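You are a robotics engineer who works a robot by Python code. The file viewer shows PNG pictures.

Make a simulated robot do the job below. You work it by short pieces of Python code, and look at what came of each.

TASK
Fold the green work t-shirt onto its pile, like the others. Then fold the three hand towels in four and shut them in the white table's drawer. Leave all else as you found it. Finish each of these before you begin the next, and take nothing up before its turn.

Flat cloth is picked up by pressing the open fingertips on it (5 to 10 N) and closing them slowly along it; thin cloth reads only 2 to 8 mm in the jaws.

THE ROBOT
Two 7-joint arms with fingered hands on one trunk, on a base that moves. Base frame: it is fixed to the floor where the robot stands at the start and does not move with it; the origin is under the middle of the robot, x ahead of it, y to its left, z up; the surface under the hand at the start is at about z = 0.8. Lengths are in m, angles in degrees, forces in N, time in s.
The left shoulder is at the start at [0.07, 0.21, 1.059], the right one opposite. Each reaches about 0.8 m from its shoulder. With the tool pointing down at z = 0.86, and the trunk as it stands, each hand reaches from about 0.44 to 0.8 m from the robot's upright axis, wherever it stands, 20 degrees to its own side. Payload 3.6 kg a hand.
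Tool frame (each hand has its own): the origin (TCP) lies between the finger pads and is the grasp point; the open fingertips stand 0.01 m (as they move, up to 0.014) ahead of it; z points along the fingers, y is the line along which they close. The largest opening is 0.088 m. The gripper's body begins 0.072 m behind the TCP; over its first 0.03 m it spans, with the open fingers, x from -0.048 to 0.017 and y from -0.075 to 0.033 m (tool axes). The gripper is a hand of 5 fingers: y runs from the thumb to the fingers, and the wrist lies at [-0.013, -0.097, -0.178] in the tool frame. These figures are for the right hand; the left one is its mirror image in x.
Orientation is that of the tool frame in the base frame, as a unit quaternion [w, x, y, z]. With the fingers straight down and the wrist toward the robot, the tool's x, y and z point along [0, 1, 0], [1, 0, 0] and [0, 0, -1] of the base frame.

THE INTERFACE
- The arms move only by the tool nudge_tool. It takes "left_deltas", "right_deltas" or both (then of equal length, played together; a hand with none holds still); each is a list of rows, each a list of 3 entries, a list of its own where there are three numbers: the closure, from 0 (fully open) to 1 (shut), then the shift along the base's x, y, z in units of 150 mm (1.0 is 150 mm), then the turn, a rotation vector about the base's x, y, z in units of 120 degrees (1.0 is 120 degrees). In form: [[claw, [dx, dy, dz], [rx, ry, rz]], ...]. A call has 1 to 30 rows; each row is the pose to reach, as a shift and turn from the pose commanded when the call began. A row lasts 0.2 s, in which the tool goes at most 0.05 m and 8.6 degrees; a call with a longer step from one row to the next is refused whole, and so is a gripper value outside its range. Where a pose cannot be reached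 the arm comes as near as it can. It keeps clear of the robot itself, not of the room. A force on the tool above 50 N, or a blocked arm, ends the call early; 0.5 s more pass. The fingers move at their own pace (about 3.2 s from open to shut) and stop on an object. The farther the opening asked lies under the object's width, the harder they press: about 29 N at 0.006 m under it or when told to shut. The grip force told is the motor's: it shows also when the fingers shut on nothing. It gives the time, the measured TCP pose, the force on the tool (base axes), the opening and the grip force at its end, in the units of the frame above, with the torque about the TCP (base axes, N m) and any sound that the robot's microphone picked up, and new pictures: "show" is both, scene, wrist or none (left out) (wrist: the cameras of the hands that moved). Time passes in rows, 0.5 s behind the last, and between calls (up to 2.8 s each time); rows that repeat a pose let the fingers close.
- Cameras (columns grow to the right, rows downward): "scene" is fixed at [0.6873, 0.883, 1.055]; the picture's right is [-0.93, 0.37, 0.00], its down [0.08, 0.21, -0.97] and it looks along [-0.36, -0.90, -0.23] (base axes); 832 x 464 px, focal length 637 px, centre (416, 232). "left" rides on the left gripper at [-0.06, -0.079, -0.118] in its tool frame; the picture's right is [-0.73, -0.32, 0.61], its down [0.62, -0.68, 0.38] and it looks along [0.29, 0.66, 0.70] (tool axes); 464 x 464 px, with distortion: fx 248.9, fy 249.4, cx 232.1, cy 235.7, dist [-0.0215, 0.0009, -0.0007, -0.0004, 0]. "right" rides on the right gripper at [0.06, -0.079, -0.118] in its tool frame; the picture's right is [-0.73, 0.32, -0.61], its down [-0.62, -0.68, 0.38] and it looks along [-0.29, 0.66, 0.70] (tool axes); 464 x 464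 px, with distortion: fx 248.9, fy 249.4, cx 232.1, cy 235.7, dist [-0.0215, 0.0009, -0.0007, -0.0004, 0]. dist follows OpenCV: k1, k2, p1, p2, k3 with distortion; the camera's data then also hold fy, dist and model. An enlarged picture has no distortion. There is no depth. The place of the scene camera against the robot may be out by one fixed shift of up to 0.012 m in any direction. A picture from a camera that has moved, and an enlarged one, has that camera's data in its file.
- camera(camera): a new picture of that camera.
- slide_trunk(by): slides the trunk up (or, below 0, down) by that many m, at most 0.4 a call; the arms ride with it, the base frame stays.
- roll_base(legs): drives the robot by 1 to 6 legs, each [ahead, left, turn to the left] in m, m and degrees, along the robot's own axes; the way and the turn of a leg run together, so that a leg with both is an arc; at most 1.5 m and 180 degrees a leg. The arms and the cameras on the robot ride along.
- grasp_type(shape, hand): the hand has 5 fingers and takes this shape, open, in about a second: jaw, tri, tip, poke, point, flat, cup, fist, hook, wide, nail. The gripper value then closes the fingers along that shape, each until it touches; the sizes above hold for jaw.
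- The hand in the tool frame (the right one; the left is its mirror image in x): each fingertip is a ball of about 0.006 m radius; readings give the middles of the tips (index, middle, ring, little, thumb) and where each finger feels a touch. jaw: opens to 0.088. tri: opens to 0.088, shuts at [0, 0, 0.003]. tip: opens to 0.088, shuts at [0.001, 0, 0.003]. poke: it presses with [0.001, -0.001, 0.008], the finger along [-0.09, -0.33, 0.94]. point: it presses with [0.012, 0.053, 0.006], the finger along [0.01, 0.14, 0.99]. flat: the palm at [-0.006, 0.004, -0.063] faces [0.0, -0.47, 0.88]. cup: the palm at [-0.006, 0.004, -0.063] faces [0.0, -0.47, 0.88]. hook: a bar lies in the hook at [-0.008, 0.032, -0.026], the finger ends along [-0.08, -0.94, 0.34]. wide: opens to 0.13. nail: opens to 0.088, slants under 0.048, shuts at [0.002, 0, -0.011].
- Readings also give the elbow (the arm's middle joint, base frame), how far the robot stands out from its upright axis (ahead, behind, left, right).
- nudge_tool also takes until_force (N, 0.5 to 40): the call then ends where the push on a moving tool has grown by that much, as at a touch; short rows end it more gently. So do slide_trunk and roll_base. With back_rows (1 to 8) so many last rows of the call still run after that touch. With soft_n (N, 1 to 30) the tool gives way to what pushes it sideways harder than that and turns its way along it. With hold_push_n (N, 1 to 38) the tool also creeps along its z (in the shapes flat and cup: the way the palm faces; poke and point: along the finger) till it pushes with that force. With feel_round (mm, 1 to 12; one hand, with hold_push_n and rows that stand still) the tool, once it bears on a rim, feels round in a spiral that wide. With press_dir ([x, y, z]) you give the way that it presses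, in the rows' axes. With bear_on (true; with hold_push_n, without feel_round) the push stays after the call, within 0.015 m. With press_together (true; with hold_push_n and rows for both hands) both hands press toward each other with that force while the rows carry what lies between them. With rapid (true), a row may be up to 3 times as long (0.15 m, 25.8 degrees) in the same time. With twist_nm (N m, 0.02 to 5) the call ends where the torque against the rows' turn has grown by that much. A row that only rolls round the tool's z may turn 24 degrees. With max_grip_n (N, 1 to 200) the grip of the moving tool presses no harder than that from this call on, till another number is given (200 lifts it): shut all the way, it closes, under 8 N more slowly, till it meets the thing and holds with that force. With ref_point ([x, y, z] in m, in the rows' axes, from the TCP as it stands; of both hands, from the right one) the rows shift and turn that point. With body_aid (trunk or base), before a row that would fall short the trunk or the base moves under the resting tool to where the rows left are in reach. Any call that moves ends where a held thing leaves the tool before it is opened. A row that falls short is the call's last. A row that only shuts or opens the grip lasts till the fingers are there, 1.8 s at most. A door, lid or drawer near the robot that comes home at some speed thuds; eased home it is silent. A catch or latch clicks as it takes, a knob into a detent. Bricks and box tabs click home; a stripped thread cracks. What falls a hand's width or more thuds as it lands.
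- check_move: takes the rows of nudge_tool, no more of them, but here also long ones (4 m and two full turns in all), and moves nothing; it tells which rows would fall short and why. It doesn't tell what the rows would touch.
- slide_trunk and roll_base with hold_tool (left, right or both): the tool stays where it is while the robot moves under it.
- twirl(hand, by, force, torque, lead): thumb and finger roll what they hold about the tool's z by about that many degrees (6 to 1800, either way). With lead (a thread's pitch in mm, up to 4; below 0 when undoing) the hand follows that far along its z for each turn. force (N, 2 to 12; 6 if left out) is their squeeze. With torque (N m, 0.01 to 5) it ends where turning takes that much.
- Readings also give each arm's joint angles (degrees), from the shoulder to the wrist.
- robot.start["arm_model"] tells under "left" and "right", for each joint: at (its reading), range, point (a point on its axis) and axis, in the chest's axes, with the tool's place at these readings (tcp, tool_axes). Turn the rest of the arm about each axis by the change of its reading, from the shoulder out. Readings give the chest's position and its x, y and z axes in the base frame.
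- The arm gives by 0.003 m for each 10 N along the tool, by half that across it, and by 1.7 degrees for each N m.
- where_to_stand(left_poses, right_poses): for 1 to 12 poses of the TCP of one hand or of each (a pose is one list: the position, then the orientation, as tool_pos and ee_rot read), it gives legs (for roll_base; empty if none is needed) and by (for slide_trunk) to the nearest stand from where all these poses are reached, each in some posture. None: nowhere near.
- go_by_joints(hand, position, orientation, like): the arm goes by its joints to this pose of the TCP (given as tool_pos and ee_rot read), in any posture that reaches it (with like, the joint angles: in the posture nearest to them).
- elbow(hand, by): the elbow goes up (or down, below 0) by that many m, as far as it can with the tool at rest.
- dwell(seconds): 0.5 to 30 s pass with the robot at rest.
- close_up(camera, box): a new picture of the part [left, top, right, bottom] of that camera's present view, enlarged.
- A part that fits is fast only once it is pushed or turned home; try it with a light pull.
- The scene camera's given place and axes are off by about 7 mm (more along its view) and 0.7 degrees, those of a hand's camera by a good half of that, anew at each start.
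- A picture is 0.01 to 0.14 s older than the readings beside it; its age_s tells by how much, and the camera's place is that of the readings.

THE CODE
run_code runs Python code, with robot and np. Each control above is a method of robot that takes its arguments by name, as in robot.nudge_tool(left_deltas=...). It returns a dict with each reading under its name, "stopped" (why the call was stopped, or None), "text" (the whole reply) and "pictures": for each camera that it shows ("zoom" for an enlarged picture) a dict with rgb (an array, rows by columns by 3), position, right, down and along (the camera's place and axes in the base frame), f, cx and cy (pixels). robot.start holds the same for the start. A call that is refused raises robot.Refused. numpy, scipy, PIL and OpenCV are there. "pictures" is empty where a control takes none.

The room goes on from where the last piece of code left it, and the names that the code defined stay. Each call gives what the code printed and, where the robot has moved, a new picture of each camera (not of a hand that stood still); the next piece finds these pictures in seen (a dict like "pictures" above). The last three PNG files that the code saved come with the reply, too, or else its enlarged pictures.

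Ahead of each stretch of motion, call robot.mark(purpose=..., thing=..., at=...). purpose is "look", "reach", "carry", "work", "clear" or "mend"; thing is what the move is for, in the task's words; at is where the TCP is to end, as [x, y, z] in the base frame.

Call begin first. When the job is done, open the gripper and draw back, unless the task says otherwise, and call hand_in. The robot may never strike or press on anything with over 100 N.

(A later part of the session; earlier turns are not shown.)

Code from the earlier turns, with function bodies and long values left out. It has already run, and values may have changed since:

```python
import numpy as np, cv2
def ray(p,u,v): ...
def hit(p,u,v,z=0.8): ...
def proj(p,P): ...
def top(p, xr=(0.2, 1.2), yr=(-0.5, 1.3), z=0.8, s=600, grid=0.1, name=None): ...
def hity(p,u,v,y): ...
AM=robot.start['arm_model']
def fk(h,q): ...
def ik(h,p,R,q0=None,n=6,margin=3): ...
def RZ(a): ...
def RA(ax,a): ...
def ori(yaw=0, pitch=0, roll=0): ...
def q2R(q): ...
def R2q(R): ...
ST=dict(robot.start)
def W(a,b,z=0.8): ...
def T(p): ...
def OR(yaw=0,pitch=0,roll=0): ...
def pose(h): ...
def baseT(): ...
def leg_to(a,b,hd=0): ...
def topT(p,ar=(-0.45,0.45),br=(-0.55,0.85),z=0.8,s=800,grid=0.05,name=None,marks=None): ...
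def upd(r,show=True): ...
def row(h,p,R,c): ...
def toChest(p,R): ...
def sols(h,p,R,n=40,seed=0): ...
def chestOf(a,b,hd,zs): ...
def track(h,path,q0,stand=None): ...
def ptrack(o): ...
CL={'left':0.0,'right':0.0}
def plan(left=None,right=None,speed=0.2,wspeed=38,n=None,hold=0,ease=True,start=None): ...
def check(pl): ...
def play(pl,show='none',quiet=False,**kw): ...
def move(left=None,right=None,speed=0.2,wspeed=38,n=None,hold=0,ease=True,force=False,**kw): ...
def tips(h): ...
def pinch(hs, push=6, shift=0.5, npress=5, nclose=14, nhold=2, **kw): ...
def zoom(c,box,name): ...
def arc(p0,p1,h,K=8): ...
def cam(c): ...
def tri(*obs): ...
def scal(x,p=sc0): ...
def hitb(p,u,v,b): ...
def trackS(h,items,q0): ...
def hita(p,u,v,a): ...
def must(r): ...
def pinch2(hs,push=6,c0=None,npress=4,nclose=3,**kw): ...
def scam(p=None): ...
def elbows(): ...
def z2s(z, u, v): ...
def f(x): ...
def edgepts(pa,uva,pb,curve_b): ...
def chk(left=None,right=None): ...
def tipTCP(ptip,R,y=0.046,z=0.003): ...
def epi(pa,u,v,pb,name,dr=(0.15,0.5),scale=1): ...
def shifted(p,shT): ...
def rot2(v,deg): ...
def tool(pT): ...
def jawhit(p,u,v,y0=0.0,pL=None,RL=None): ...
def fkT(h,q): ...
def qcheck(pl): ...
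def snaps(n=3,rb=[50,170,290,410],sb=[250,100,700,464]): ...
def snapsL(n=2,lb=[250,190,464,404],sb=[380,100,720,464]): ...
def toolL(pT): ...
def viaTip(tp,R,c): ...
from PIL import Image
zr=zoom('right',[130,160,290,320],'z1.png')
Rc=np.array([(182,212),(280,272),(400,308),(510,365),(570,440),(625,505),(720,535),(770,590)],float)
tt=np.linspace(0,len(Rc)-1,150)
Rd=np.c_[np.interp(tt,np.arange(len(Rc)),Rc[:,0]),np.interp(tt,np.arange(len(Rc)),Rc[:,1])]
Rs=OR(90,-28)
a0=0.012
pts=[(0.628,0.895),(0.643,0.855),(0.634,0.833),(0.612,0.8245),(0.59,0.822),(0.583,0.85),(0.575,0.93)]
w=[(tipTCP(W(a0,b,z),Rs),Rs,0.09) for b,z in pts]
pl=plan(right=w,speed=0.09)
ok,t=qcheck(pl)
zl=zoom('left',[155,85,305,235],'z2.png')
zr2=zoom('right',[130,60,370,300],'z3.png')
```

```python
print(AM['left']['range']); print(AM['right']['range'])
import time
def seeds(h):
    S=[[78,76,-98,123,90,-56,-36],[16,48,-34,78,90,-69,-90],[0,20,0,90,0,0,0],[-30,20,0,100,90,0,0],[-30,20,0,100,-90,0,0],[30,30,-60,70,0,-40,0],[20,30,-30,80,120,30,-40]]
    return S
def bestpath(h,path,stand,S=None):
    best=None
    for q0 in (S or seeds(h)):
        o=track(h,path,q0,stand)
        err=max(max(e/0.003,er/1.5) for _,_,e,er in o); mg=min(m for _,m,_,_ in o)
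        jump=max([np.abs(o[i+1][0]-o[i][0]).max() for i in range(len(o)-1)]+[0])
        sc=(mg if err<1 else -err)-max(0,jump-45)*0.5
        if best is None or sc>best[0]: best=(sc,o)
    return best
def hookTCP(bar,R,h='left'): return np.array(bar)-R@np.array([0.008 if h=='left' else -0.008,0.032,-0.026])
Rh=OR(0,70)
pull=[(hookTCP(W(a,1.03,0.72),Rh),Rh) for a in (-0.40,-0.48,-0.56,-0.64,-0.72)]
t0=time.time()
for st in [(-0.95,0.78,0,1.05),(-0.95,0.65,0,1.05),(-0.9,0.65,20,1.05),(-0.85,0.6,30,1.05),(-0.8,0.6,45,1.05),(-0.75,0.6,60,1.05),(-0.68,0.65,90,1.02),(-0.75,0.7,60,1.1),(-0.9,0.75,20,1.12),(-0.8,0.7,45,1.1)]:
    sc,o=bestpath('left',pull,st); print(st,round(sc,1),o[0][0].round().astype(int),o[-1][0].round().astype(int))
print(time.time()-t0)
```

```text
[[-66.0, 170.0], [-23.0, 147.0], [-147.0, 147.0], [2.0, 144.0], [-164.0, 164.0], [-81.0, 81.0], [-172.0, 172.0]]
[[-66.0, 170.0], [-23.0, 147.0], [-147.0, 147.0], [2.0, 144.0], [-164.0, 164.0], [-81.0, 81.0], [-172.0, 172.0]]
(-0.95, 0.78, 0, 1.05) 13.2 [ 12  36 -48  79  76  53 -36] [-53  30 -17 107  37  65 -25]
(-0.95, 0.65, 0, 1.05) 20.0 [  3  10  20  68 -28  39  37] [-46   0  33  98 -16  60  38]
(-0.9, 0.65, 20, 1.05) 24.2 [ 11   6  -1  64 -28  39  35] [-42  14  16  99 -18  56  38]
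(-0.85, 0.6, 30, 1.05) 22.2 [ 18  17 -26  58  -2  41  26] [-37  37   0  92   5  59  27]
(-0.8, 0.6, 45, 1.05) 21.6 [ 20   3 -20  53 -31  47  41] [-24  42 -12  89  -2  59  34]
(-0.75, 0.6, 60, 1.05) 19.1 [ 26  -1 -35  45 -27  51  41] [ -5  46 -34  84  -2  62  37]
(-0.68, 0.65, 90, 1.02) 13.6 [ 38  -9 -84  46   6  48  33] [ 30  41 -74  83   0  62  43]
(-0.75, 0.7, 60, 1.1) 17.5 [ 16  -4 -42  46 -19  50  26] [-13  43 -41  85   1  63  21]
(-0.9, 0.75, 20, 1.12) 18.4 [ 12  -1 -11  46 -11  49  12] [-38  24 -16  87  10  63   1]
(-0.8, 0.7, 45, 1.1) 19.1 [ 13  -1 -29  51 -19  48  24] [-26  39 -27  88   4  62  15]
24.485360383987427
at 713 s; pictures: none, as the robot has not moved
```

```python
def pickL(a,b): return [(W(a,b-0.02,0.82),OR(-90,10)),(W(a,b-0.05,0.82),OR(-90,22)),(W(a,b-0.10,0.95),OR(-90,10)),(W(a-0.05,b-0.10,1.08),OR(-80,15))]
def pickR(a,b): return [(W(a,b-0.02,0.82),OR(90,-10)),(W(a,b-0.05,0.82),OR(90,-22)),(W(a,b-0.10,0.95),OR(90,-5)),(W(a-0.05,b-0.10,1.08),OR(100,10))]
def placeL(b): return [(W(-0.44,b,1.05),OR(0,10)),(W(-0.44,b,0.88),OR(0,0)),(W(-0.55,b,0.76),OR(0,0)),(W(-0.61,b,0.69),OR(0,0))]
def placeR(b): return [(W(-0.44,b,1.05),OR(170,0)),(W(-0.44,b,0.88),OR(180,0)),(W(-0.55,b,0.76),OR(180,0)),(W(-0.61,b,0.69),OR(180,0))]
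SL=[[78,76,-98,123,90,-56,-36],[16,48,-34,78,90,-69,-90],[-30,40,0,100,90,0,-40]]
def show(nm,h,path,sts):
    for st in sts:
        sc,o=bestpath(h,path,st,SL); print(nm,st,round(sc,1),o[0][0].round().astype(int),o[-1][0].round().astype(int))
show('R yellow','right',pickR(0.025,0.78),[(-0.62,0.6,90,1.2),(-0.6,0.5,75,1.2),(-0.62,0.7,90,1.15),(-0.6,0.6,60,1.2)])
show('R orange','right',pickR(-0.04,0.51),[(-0.62,0.35,90,1.2),(-0.62,0.5,60,1.2)])
for b in (0.885,1.17): show('R place %.2f'%b,'right',placeR(b),[(-0.62,0.6,90,1.2),(-0.62,0.72,90,1.2),(-0.7,0.72,80,1.15),(-0.8,0.8,60,1.15)])
show('L yellow','left',pickL(0.025,0.78),[(-0.5,0.6,0,1.2),(-0.5,0.6,20,1.2)])
for b in (0.885,1.17): show('L place %.2f'%b,'left',placeL(b),[(-0.6,0.55,20,1.2),(-0.6,0.55,50,1.2),(-0.65,0.6,70,1.2),(-0.85,0.7,30,1.2)])
```

```text
R yellow (-0.62, 0.6, 90, 1.2) -5.0 [  97  124 -127   84  115  -40  -56] [ 84 146 -84  92 139 -80 -69]
R yellow (-0.6, 0.5, 75, 1.2) 23.2 [ 55  85 -88  81 109 -33 -32] [ 86 121 -81 110 124 -58 -44]
R yellow (-0.62, 0.7, 90, 1.15) -14.9 [  82  136 -117   88  128  -45  -71] [ 45 146 -95  80 163 -80 -92]
R yellow (-0.6, 0.6, 60, 1.2) 21.4 [ 13  70 -26  85  85 -53 -33] [ 79 113 -76 109 130 -60 -52]
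R orange (-0.62, 0.35, 90, 1.2) -8.7 [-53  29  61 101  76 -69 -45] [-65  11 105 120 118 -80 -53]
R orange (-0.62, 0.5, 60, 1.2) 6.7 [  62  104 -106  102  119  -26  -58] [ 78 140 -82 111 144 -72 -77]
R place 0.89 (-0.62, 0.6, 90, 1.2) -2.9 [ 58  83 -50 143 113 -65 -24] [ 26  35 -79 103  50 -42 -29]
R place 0.89 (-0.62, 0.72, 90, 1.2) -25.9 [-43  84  40 143 136 -73 -43] [ -6  34 -62 116  29 -50 -33]
R place 0.89 (-0.7, 0.72, 80, 1.15) -14.2 [ 45 110 -34 143 148 -70 -60] [ 12  49 -74 127  44 -49 -33]
R place 0.89 (-0.8, 0.8, 60, 1.15) 4.1 [ 22 117 -18 135 150 -72 -87] [ 19  58 -78 126  64 -52 -63]
R place 1.17 (-0.62, 0.6, 90, 1.2) -3.4 [ 98  45 -98  78 125 -65 -55] [ 55  -5 -77  11 111 -50 -97]
R place 1.17 (-0.62, 0.72, 90, 1.2) 20.7 [ 98  64 -95 112 116 -60 -38] [ 46  22 -83  69  88 -41 -59]
R place 1.17 (-0.7, 0.72, 80, 1.15) 12.7 [ 110   54 -104   96  131  -68  -55] [ 55  23 -88  72  97 -48 -65]
R place 1.17 (-0.8, 0.8, 60, 1.15) 6.2 [ 112   39 -109   84  143  -75  -75] [ 58  17 -96  72 104 -54 -79]
L yellow (-0.5, 0.6, 0, 1.2) 18.7 [ 57  41 -76  69 119 -59 -84] [ 82  53 -76 109 113 -53 -32]
L yellow (-0.5, 0.6, 20, 1.2) 3.4 [ 67   3 -87  30 126 -70 -98] [ 86  22 -80  88 119 -57 -43]
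L place 0.89 (-0.6, 0.55, 20, 1.2) -18.8 [-49  56  64 143 107 -73  -2] [-54  -8  38 115  68 -55 -81]
L place 0.89 (-0.6, 0.55, 50, 1.2) -3.5 [ 65  63 -60 143  73 -63  28] [  8  70 -74 115  -1 -17  41]
L place 0.89 (-0.65, 0.6, 70, 1.2) 13.5 [ 84  25 -83 130  59 -60  42] [ 30  46 -90 111  25 -32  12]
L place 0.89 (-0.85, 0.7, 30, 1.2) 16.4 [ 108   25 -106  125   50  -62   86] [ 24  37 -90 112  -9 -57  68]
L place 1.17 (-0.6, 0.55, 20, 1.2) 10.2 [-47  62  68 104 100 -71 -33] [-34  41  34  63  99 -57 -89]
L place 1.17 (-0.6, 0.55, 50, 1.2) 28.0 [ 83  64 -80  88 111 -53 -34] [ 23  51 -42  55 108 -47 -82]
L place 1.17 (-0.65, 0.6, 70, 1.2) 28.6 [ 86  25 -82  73 106 -52 -29] [ 45  26 -67  48  99 -46 -73]
L place 1.17 (-0.85, 0.7, 30, 1.2) 33.3 [ 86  58 -84 101  76 -48  18] [ 33  60 -78  89  45 -17  19]
at 713 s; pictures: none, as the robot has not moved
```

```python
sc,o=bestpath('left',pull,(-0.84,0.65,32,1.08)); print(sc); ptrack(o)
print(leg_to(-0.84,0.65,32))
robot.mark(purpose='reach',thing="the white table's drawer handle",at=[float(x) for x in pull[0][0]])
r=upd(robot.roll_base(legs=[leg_to(-0.84,0.65,32)]))
print(elbows())
```

```text
20.062562371885022
     [ 12   4 -11  56 -27  46  32] margin 27 err 0.0 0.0
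     [ -1  13 -14  73 -19  44  31] margin 36 err 0.0 0.0
     [-13  20 -12  83 -13  46  30] margin 35 err 0.0 0.0
     [-25  27  -9  89  -6  52  26] margin 29 err 0.0 0.0
     [-36  33  -7  90   1  61  22] margin 20 err 0.0 0.0
[-0.441302737952343, 0.09902895836982202, 32.2]
t 716.0 stopped: None | base [-0.847  0.635 34.4  ] chest z 1.3004
   left [-0.6816  1.061   0.9989] F [-0.3, 0.4, 0.3] op 0.0631 g 0.0 q [81, 76, -101, 123, 90, -56, -36]
   right [-0.4299  0.7531  0.9531] F [-0.3, -0.7, 1.3] op 0.0791 g 0.1 q [91, 40, -119, 112, 82, -55, -17]
   # stops so far: 1
{'left': [-0.99, 1.15, 1.28], 'right': [-0.36, 0.5, 1.29]}
at 716 s; pictures: scene, right, left
```

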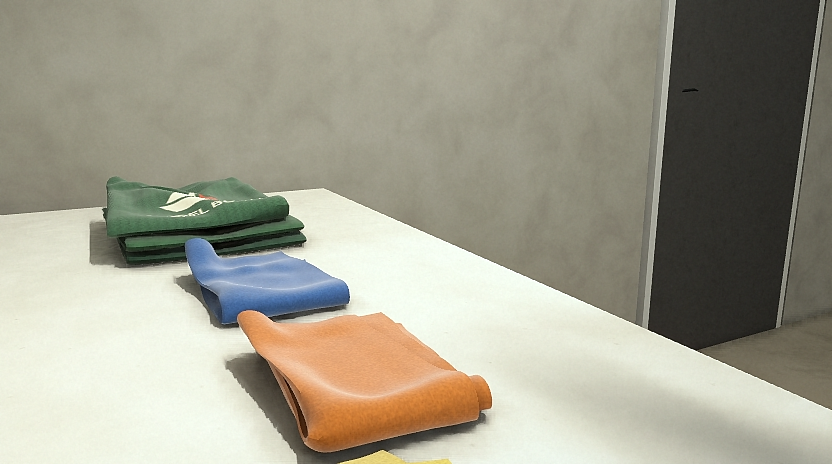

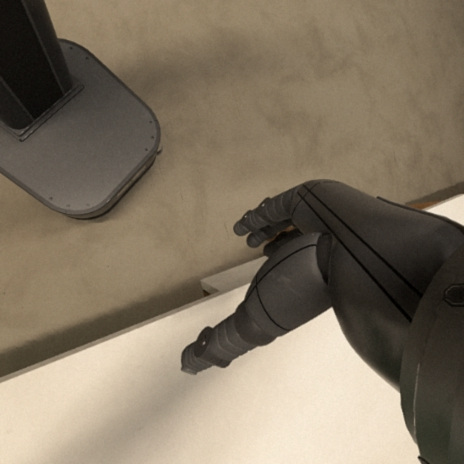

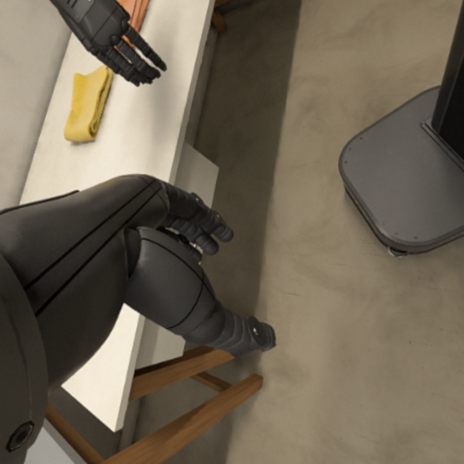

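```python
dz=0.22
a_,b_,hd_=baseT()
def RB(x,y,z,st=None):
    a,b,hd=st or baseT(); c,s=np.cos(np.radians(hd)),np.sin(np.radians(hd)); return W(a+c*x-s*y,b+s*x+c*y,z)
Ppre=W(-0.57,1.035,0.765+dz)
Lw=[(W(-0.63,1.05,0.99),OR(-23,25),0.15),(Ppre,OR(0,62),0.0)]
Rw=[(RB(0.41,-0.17,1.03),OR(hd_+68,-8),0.3),(RB(0.41,-0.19,1.085),OR(hd_+48,12),0.4)]
for sp,ws in ((0.16,36),(0.12,28)):
    pl=plan(left=Lw,right=Rw,speed=sp,wspeed=ws); print('both',len(pl['left']),qcheck(pl))
    pl=plan(left=Lw,speed=sp,wspeed=ws); print('left',len(pl['left']),qcheck(pl))
pl=plan(right=Rw); print('right',qcheck(pl))
pl=plan(left=Lw); o=track('left',[(p,R) for p,R,c in pl['left']],ST['left_joint angles']); ptrack(o)
```

```text
both 15 (True, '')
left 15 (True, '')
both 19 (True, '')
left 19 (True, '')
right (True, '')
     [ 74  77 -94 122  91 -55 -37] margin 22 err 0.0 0.0
     [ 67  78 -88 122  93 -51 -39] margin 22 err 0.0 0.0
     [ 60  80 -82 122  96 -44 -41] margin 22 err 0.0 0.0
     [ 53  81 -78 121 100 -36 -45] margin 23 err 0.0 0.0
     [ 45  82 -72 120 107 -29 -51] margin 24 err 0.0 0.0
     [ 29  81 -59 119 116 -23 -60] margin 25 err 0.0 0.0
     [ -2  74 -26 118 116 -25 -62] margin 26 err 0.0 0.0
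     [-14  61  -9 118 108 -29 -62] margin 26 err 0.0 0.0
     [-18  47  -1 117 103 -33 -66] margin 27 err 0.0 0.0
     [-19  34   4 116 101 -37 -71] margin 28 err 0.0 0.0
     [-19  22   8 114 102 -41 -79] margin 30 err 0.0 0.0
     [-19  13  10 112 105 -42 -87] margin 32 err 0.0 0.0
     [-18   9  10 110 109 -42 -94] margin 32 err 0.0 0.0
     [-18   7  10 109 112 -42 -98] margin 30 err 0.0 0.0
at 716 s; pictures: scene
```

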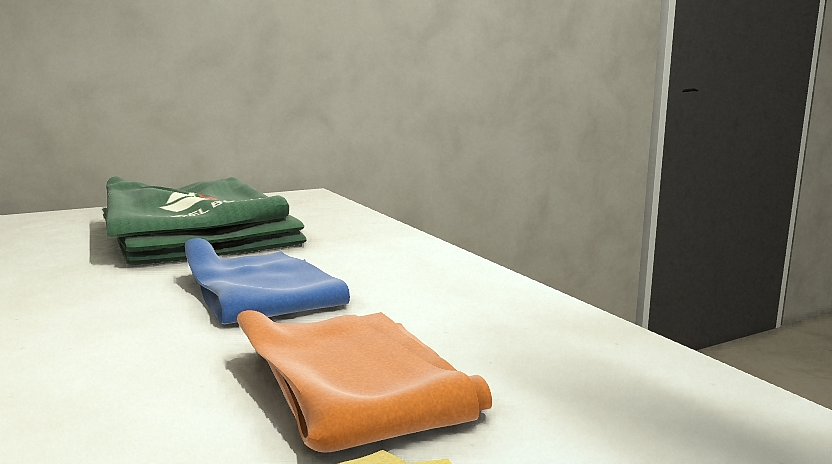

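```python
st=(a_,b_,hd_,1.08)
for yaw,pit in ((0,70),(0,60),(-10,60),(0,50)):
    Rh=OR(yaw,pit)
    path=[(W(-0.57,1.035,0.765),OR(0,62))]+[(hookTCP(W(a,1.03,z),Rh),Rh) for a,z in ((-0.48,0.75),(-0.40,0.75),(-0.40,0.72),(-0.48,0.72),(-0.56,0.72),(-0.64,0.72),(-0.72,0.72))]
    print(yaw,pit); ptrack(track('left',path,[-18,7,10,109,112,-42,-98],st))
```

```text
0 70
     [-17   8  11 108 112 -42 -97] margin 31 err 0.0 0.0
     [   0   -3    7   77  123  -50 -124] margin 20 err 0.0 0.0
     [  14   -6    5   60  125  -49 -132] margin 17 err 0.0 0.0
     [  18   -7    9   48  126  -55 -138] margin 16 err 0.0 0.0
     [   3   -3    9   68  125  -55 -130] margin 20 err 0.0 0.0
     [  -9    0   12   80  127  -58 -126] margin 23 err 0.0 0.0
     [ -19    3   16   86  132  -64 -125] margin 17 err 0.0 0.0
     [ -29    8   20   88  139  -70 -127] margin 11 err 0.0 0.0
0 60
     [-17   8  11 108 112 -42 -97] margin 31 err 0.0 0.0
     [  -3    3    1   87  113  -38 -109] margin 26 err 0.0 0.0
     [  10    0   -4   72  116  -34 -115] margin 23 err 0.0 0.0
     [  12   -3    0   63  119  -39 -124] margin 20 err 0.0 0.0
     [  -2    1    3   79  117  -42 -117] margin 24 err 0.0 0.0
     [ -13    3    9   90  117  -48 -114] margin 26 err 0.0 0.0
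     [ -23    5   16   95  121  -55 -114] margin 26 err 0.0 0.0
     [ -32    7   22   97  129  -62 -117] margin 19 err 0.0 0.0
-10 60
     [-17   8  11 108 112 -42 -97] margin 31 err 0.0 0.0
     [   1    7    1   82  112  -48 -105] margin 30 err 0.0 0.0
     [  14    3   -3   66  113  -46 -111] margin 26 err 0.0 0.0
     [  17    1   -1   57  116  -50 -119] margin 24 err 0.0 0.0
     [   3    5    2   74  116  -52 -113] margin 28 err 0.0 0.0
     [  -9    9    7   85  119  -56 -111] margin 25 err 0.0 0.0
     [ -20   13   12   91  125  -60 -113] margin 21 err 0.0 0.0
     [ -31   17   17   93  134  -66 -118] margin 15 err 0.0 0.0
0 50
     [-17   8  11 108 112 -42 -97] margin 31 err 0.0 0.0
     [ -4  12  -7  95  95 -27 -85] margin 35 err 0.0 0.0
     [  9   9 -15  81  97 -21 -87] margin 32 err 0.0 0.0
     [  10    5  -11   74  106  -25 -101] margin 28 err 0.0 0.0
     [ -4  10  -6  89 104 -29 -97] margin 33 err 0.0 0.0
     [-16  11   3  98 106 -36 -98] margin 34 err 0.0 0.0
     [ -27    9   14  104  110  -46 -101] margin 32 err 0.0 0.0
     [ -36    8   24  105  117  -56 -106] margin 25 err 0.0 0.0
at 716 s; pictures: none, as the robot has not moved
```

```python
pl=plan(left=Lw,right=Rw,speed=0.16,wspeed=36)
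r=play(pl)
assert not r['stopped']
r=upd(robot.slide_trunk(by=-0.22))
print(elbows())
pL=cam('left'); pR=cam('right')
Image.fromarray(np.hstack([pL['rgb'],pR['rgb']])).resize((1856,928)).save('both.png')
```

```text
t 720.4 stopped: None | base [-0.847  0.635 34.4  ] chest z 1.3003
   left [-0.572   1.0333  0.9862] F [-1.7, -0.4, 0.9] op 0.087 g 0.1 q [-20, 26, -4, 110, 142, -25, -119]
   right [-0.4035  0.7089  1.0862] F [-0.3, -0.6, -0.5] op 0.0536 g 0.0 q [95, 83, -109, 136, 71, -31, 11]
   # left joints allow a turn about the tool's z of: [220.0, -110.0]
   # right joints allow a turn about the tool's z of: [20.0, 0.0]
   # stops so far: 1
t 723.6 stopped: None | base [-0.847  0.635 34.4  ] chest z 1.0806
   left [-0.5724  1.0327  0.7662] F [-1.5, -0.6, 0.8] op 0.087 g 0.0 q [-20, 26, -4, 109, 143, -25, -119]
   right [-0.4043  0.709   0.8673] F [0.0, 0.0, -0.1] op 0.0536 g 0.0 q [97, 83, -110, 136, 71, -31, 12]
   # stops so far: 1
{'left': [-1.04, 0.92, 0.81], 'right': [-0.45, 0.29, 1.08]}
at 724 s; pictures: scene, right, left, both.png
```

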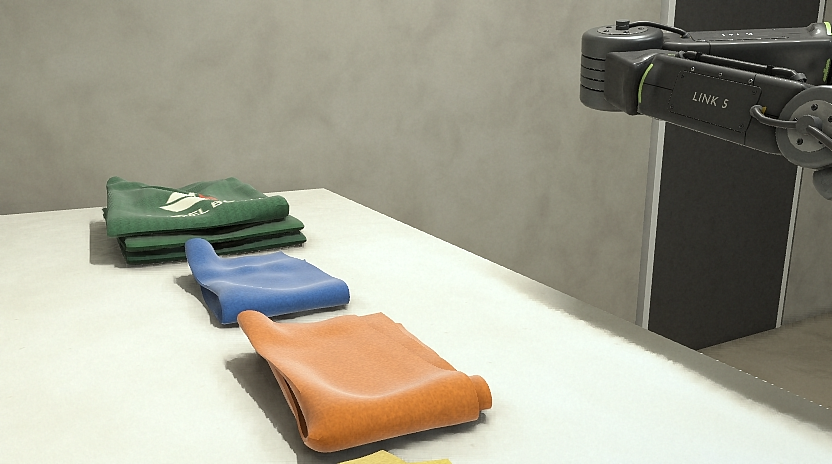

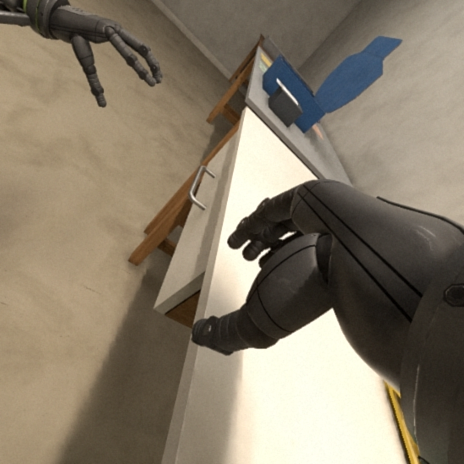

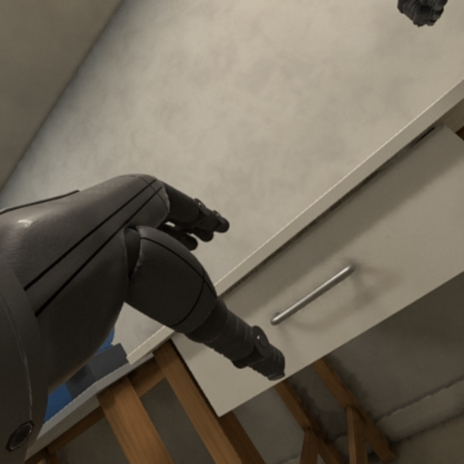

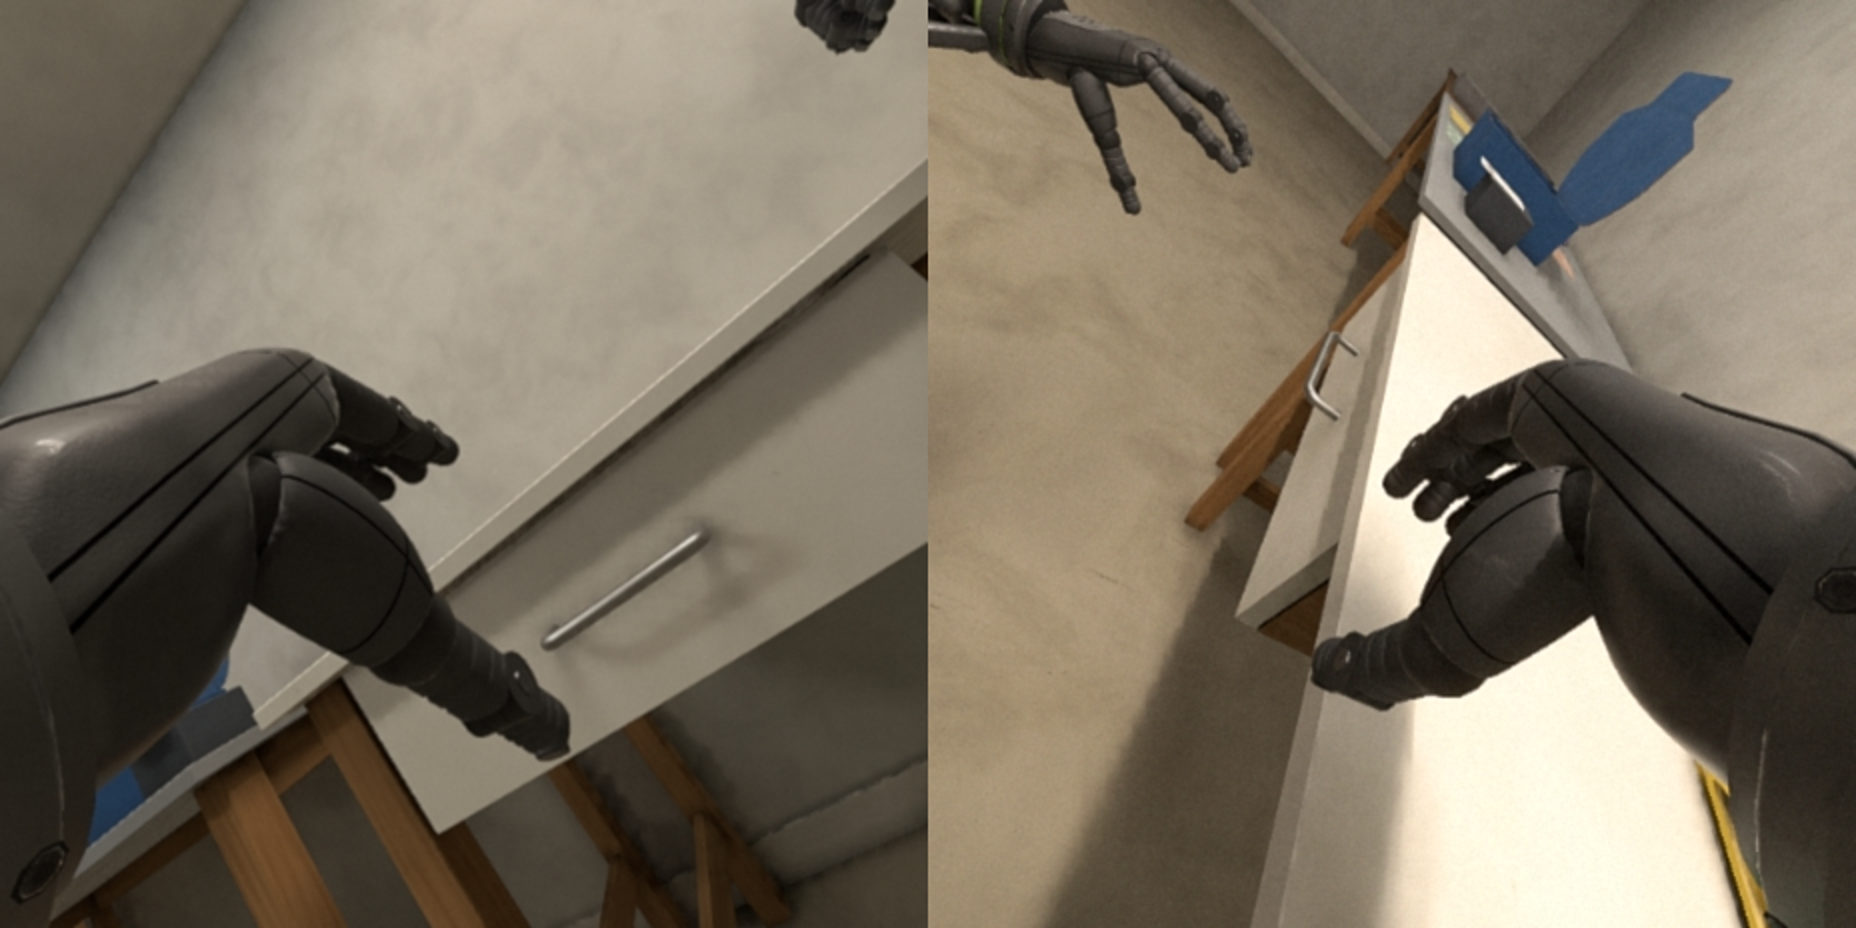

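```python
zl=zoom('left',[255,235,375,355],'z2.png'); zr=zoom('right',[165,150,235,220],'z1.png')
```

```text
at 724 s; pictures: z2.png, z1.png
```

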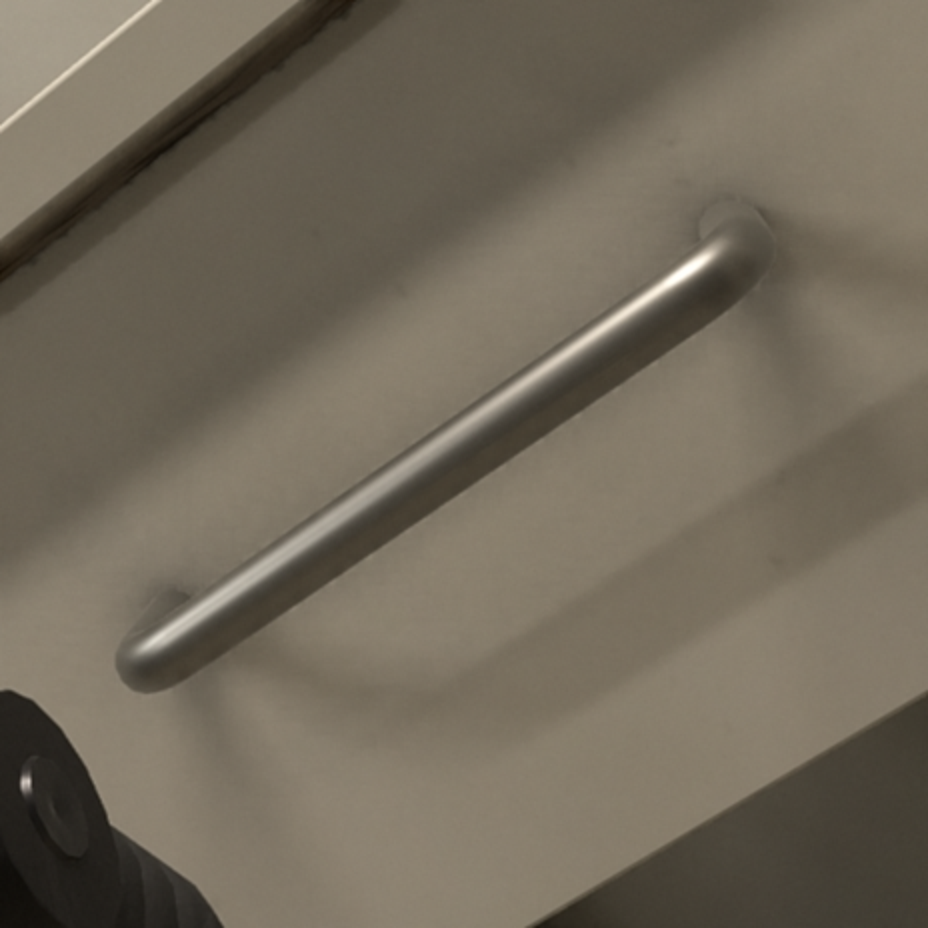

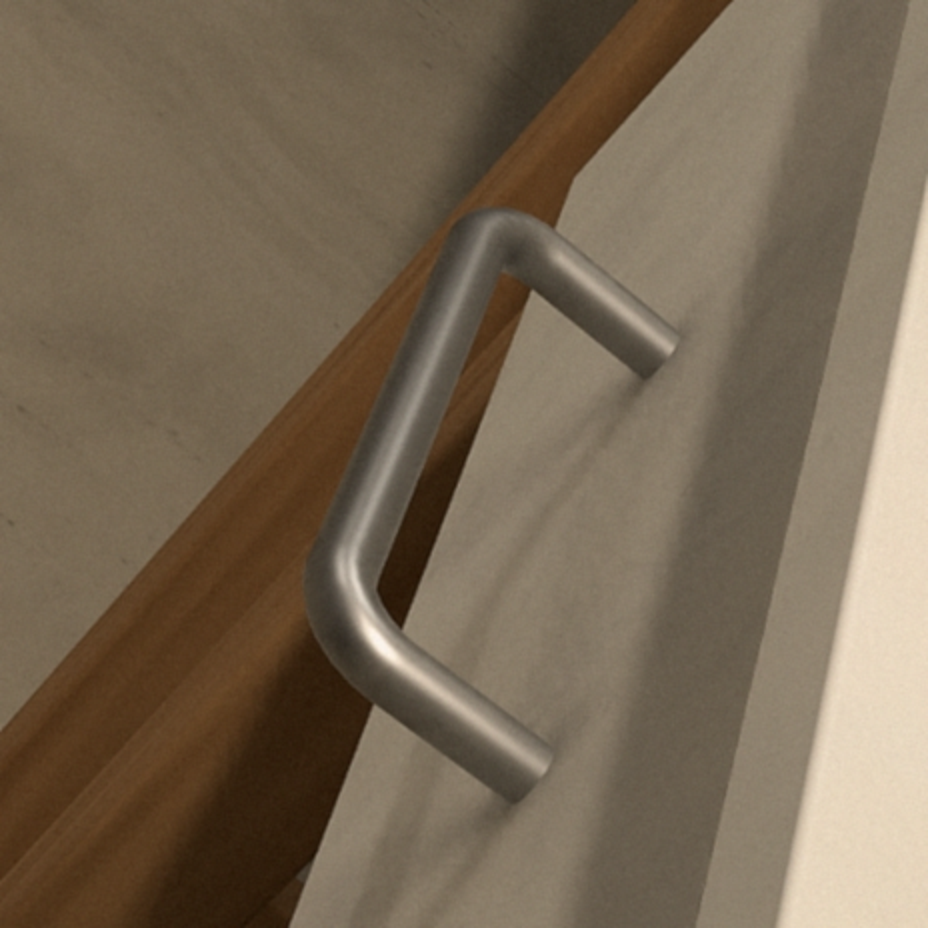

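```python
print('right bend',tri((zl,740/2,265/2),(zr,335/2,625/2)))
print('left bend',tri((zl,142/2,668/2),(zr,490/2,222/2)))
print('right foot',tri((zl,732/2,228/2),(zr,534/2,783/2)))
print('left foot',tri((zl,175/2,618/2),(zr,662/2,360/2)))
print('front lower-left',tri((pL,219,416),(zr,574/2,177/2)))
print('table corner left',tri((pL,127,356),(pR,247,108)))
print('front upper right', [T(hit(pL,443,125,z)).round(3) for z in (0.77,0.775)], 'lower right',[T(hit(pR,154,308,z)).round(3) for z in (0.65,0.655,0.66)])
print('table edge',[T(hit(pR,u,v,0.8)).round(3) for u,v in ((247,110),(215,240),(178,463))])
```

```text
right bend (array([-0.3962,  0.9811,  0.7125]), [2.3, 2.3])
left bend (array([-0.397 ,  1.0974,  0.7128]), [1.7, 1.6])
right foot (array([-0.3619,  0.9789,  0.7134]), [3.9, 4.3])
left foot (array([-0.361 ,  1.1003,  0.7121]), [2.5, 2.7])
front lower-left (array([-0.3596,  1.2798,  0.6377]), [0.0, 0.2])
table corner left (array([-0.3662,  1.3826,  0.8001]), [1.5, 1.0])
front upper right [array([-0.494,  0.866,  0.77 ]), array([-0.434,  0.836,  0.775])] lower right [array([-0.367,  0.797,  0.65 ]), array([-0.368,  0.794,  0.655]), array([-0.37 ,  0.791,  0.66 ])]
table edge [array([-0.365,  1.355,  0.8  ]), array([-0.38 ,  0.816,  0.8  ]), array([-0.373,  0.63 ,  0.8  ])]
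at 724 s; pictures: none, as the robot has not moved
```

```python
r=upd(robot.grasp_type(shape='hook',hand='left')); CL['left']=0.0
p,R=pose('left'); tp=np.array([W(*t) for t in tips('left')]); print(((tp-p)@R).round(4))
zoom('right',[0,0,200,200],'z1.png')
```

```text
t 725.2 stopped: None | base [-0.847  0.635 34.4  ] chest z 1.0807
   left [-0.5723  1.0329  0.7656] F [-1.6, -0.6, 0.6] op 0.0399 g 0.0 q [-20, 26, -4, 109, 143, -25, -119]
   right [-0.4041  0.709   0.8667] F [-0.1, 0.0, -0.1] op 0.0536 g 0.0 q [96, 83, -111, 136, 71, -31, 12]
   # stops so far: 1
[[-0.0078  0.0297 -0.0121]
 [ 0.0089  0.0323 -0.0083]
 [ 0.0235  0.0294 -0.0114]
 [ 0.0393  0.0209 -0.0229]
 [-0.0397  0.0414 -0.0358]]
at 725 s; pictures: scene, left, z1.png
```

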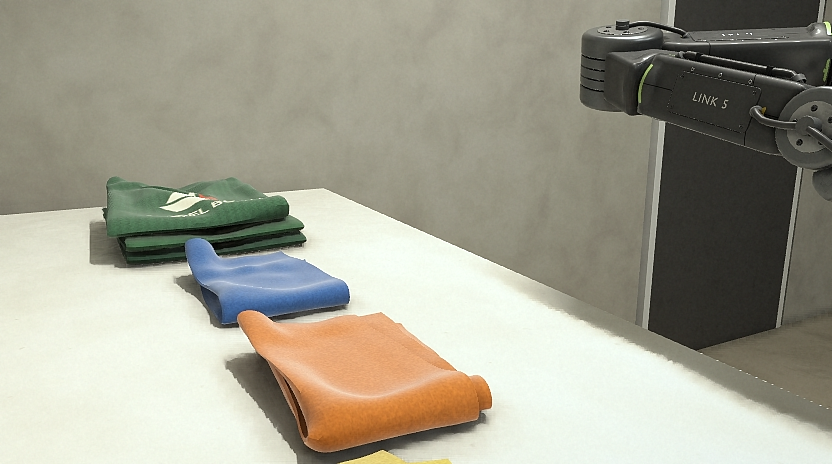

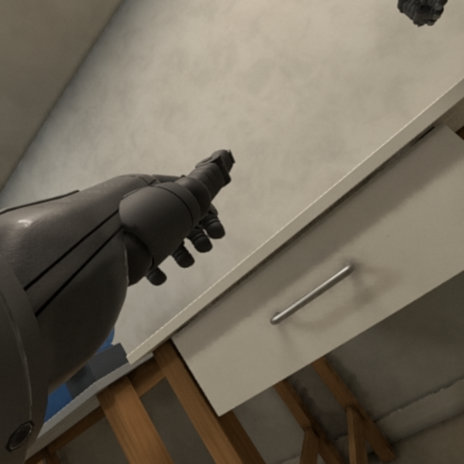

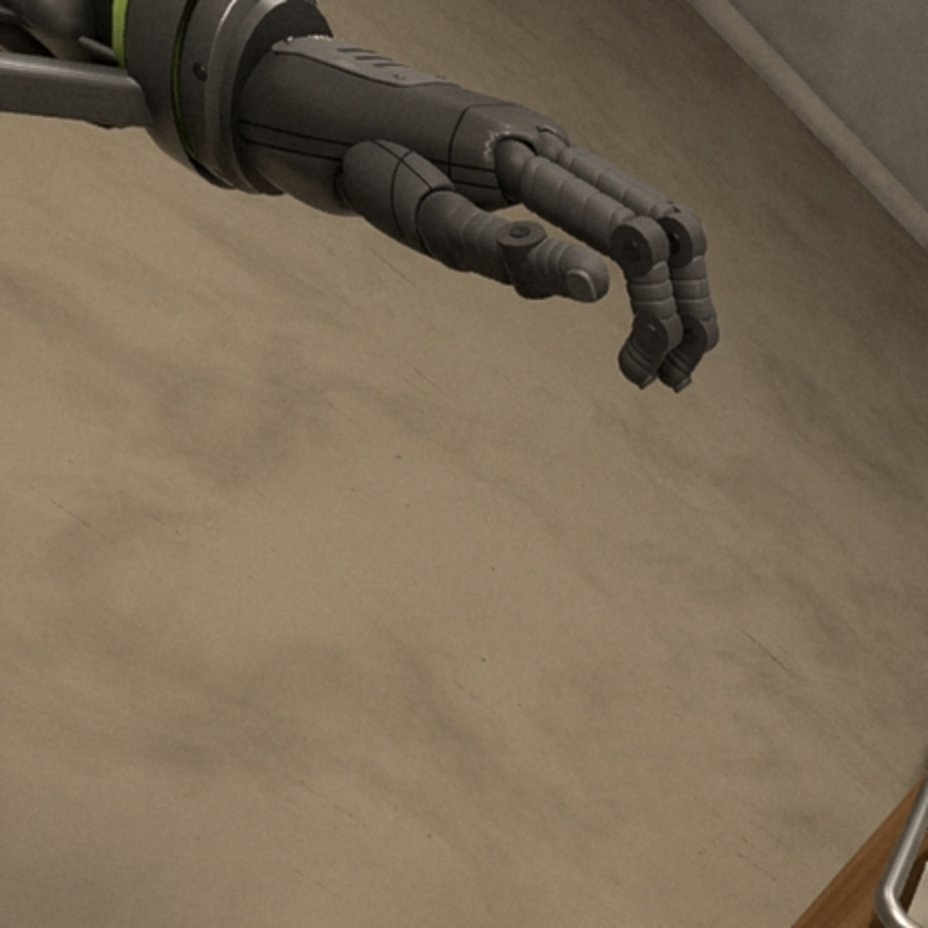

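```python
zr=zoom('right',[0,0,200,200],'z1.png')
def hitb(p,u,v,b):
    A=T(np.array(p['position'])); B=T(hit(p,u,v,A[2]-0.01 if False else 0.0))
    s=(b-A[1])/(B[1]-A[1]); return A+s*(B-A)
p,R=pose('left'); P0=T(p)
for nm,u,v,b in (('idx MCP',515,165,1.025),('idx PIP',637,243,1.025),('idx DIP',655,332,1.025),('idx tip',638,368,1.025),('mid PIP',682,235,1.042),('mid DIP',697,328,1.042),('mid tip',676,372,1.042),('mid DIP back',719,328,1.042),('mid PIP back',705,228,1.042)):
    x=hitb(zr,u/2,v/2,b); print(nm,(x-P0).round(4),((W(*x)-p)@R).round(4))
print((tips('left')-P0).round(4))
```

```text
idx MCP [-0.0457 -0.0079  0.0525] [-0.0074  0.0246 -0.0652]
idx PIP [-0.0094 -0.0079  0.0605] [-0.0076  0.0488 -0.037 ]
idx DIP [ 0.0056 -0.0079  0.0434] [-0.0078  0.0409 -0.0157]
idx tip [ 0.006  -0.0079  0.0305] [-0.0078  0.0297 -0.0093]
mid PIP [-0.0038  0.0091  0.0664] [ 0.0094  0.0567 -0.0347]
mid DIP [0.0119 0.0091 0.0476] [ 0.0092  0.0476 -0.012 ]
mid tip [0.0126 0.0091 0.0315] [ 0.0091  0.0337 -0.0037]
mid DIP back [0.0174 0.0091 0.0527] [ 0.0092  0.0546 -0.0095]
mid PIP back [0.0009 0.0091 0.073 ] [ 0.0093  0.0647 -0.0337]
[[ 0.0035 -0.0079  0.0319]
 [ 0.0079  0.0088  0.0324]
 [ 0.0038  0.0234  0.0314]
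 [-0.0105  0.0391  0.0294]
 [-0.0117 -0.0399  0.0533]]
at 725 s; pictures: z1.png
```

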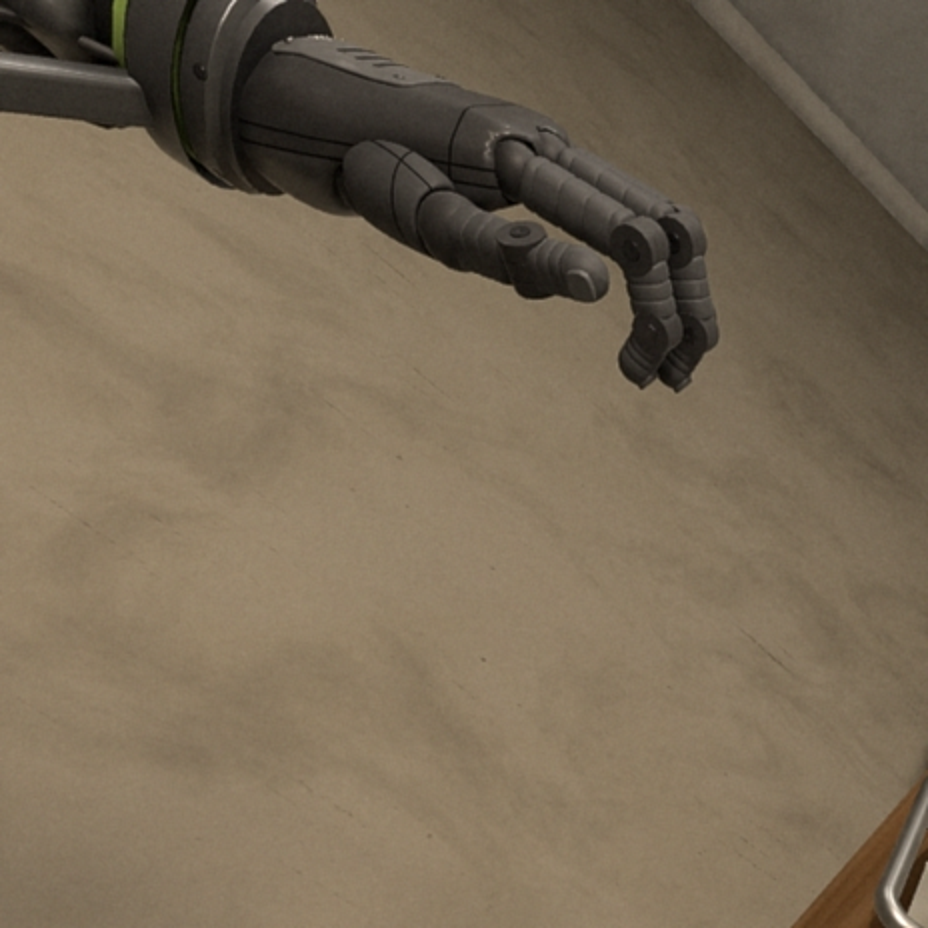

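```python
Rh=OR(-12,62)
w=[(W(-0.46,1.03,0.72),Rh,0.0),(W(-0.41,1.028,0.705),Rh,0.0),(W(-0.383,1.027,0.701),Rh,0.0)]
print(chk(left=[(p,R) for p,R,c in w]+[(W(-0.381,1.027,0.673),Rh),(W(-0.55,1.027,0.673),Rh),(W(-0.72,1.027,0.673),Rh)]))
r=move(left=w,speed=0.13)
zr=zoom('right',[140,110,260,230],'z1.png'); print(tips('left').round(4))
```

```text
['every row is in reach']
t 727.5 stopped: None | base [-0.847  0.635 34.4  ] chest z 1.0809
   left [-0.383   1.0267  0.7016] F [-1.5, -0.6, 1.1] op 0.0399 g 0.1 q [20, 9, -17, 57, 136, -44, -124]
   right [-0.4037  0.7086  0.8665] F [-0.2, 0.1, -0.1] op 0.0536 g 0.0 q [96, 84, -111, 137, 71, -31, 12]
   # left joints allow a turn about the tool's z of: [100.0, -100.0]
   # stops so far: 1
[[-0.3837  1.0197  0.7326]
 [-0.3744  1.0343  0.7333]
 [-0.3773  1.0499  0.7307]
 [-0.3887  1.068   0.7297]
 [-0.4039  0.9885  0.7544]]
at 727 s; pictures: scene, left, z1.png
```

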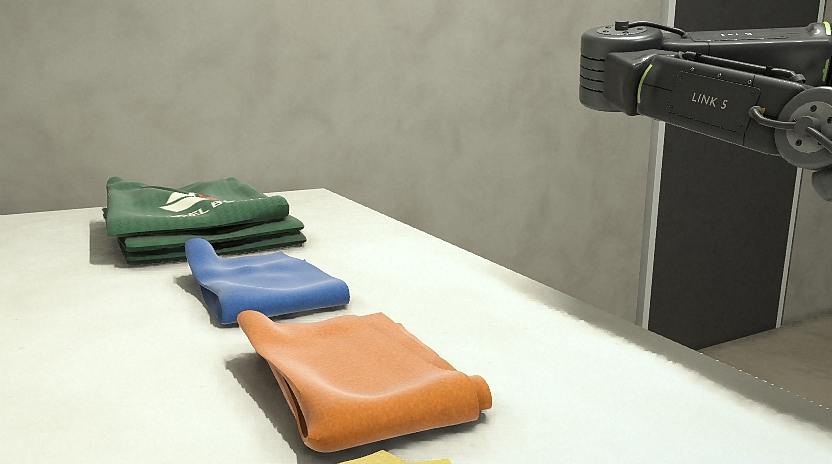

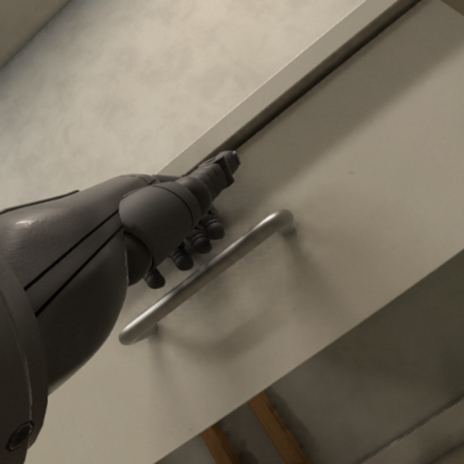

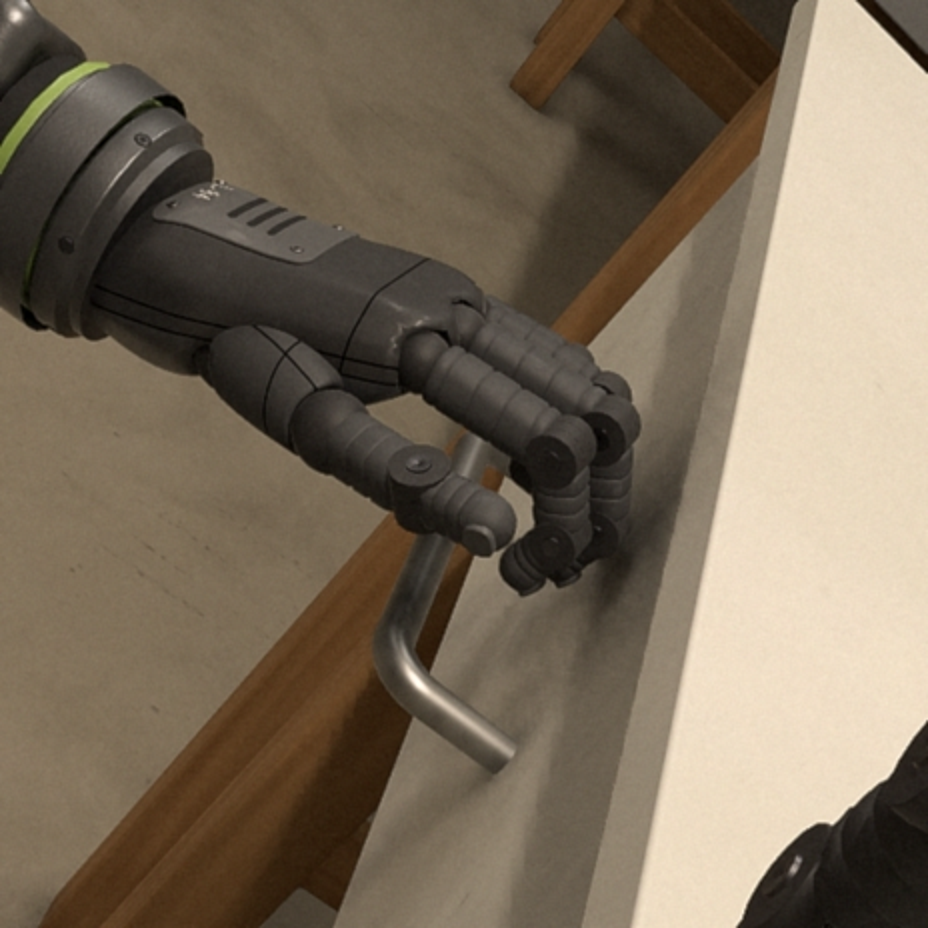

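```python
w=[(W(-0.3795,1.027,0.692),Rh,0.0),(W(-0.3795,1.027,0.673),Rh,0.0)]
r=move(left=w,speed=0.03,ease=False,until_force=6)
zr=zoom('right',[140,110,260,230],'z1.png'); print(tips('left').round(4))
```

```text
t 729.2 stopped: None | base [-0.847  0.635 34.4  ] chest z 1.0809
   left [-0.3802  1.0275  0.6735] F [-4.9, -1.1, 2.6] op 0.0399 g 0.0 q [24, 6, -14, 44, 137, -52, -131]
   right [-0.4041  0.7087  0.8666] F [-0.4, 0.2, -0.2] op 0.0536 g 0.0 q [96, 83, -111, 136, 71, -31, 12]
   # left_touch: [-, [0.0106, 0.0478, -0.008], -, -, -]
   # left joints allow a turn about the tool's z of: [70.0, -100.0]
   # stops so far: 1
[[-0.381   1.0205  0.7045]
 [-0.3707  1.0337  0.7043]
 [-0.3748  1.0507  0.7027]
 [-0.3862  1.0688  0.7016]
 [-0.4013  0.9893  0.7261]]
at 729 s; pictures: scene, left, z1.png
```

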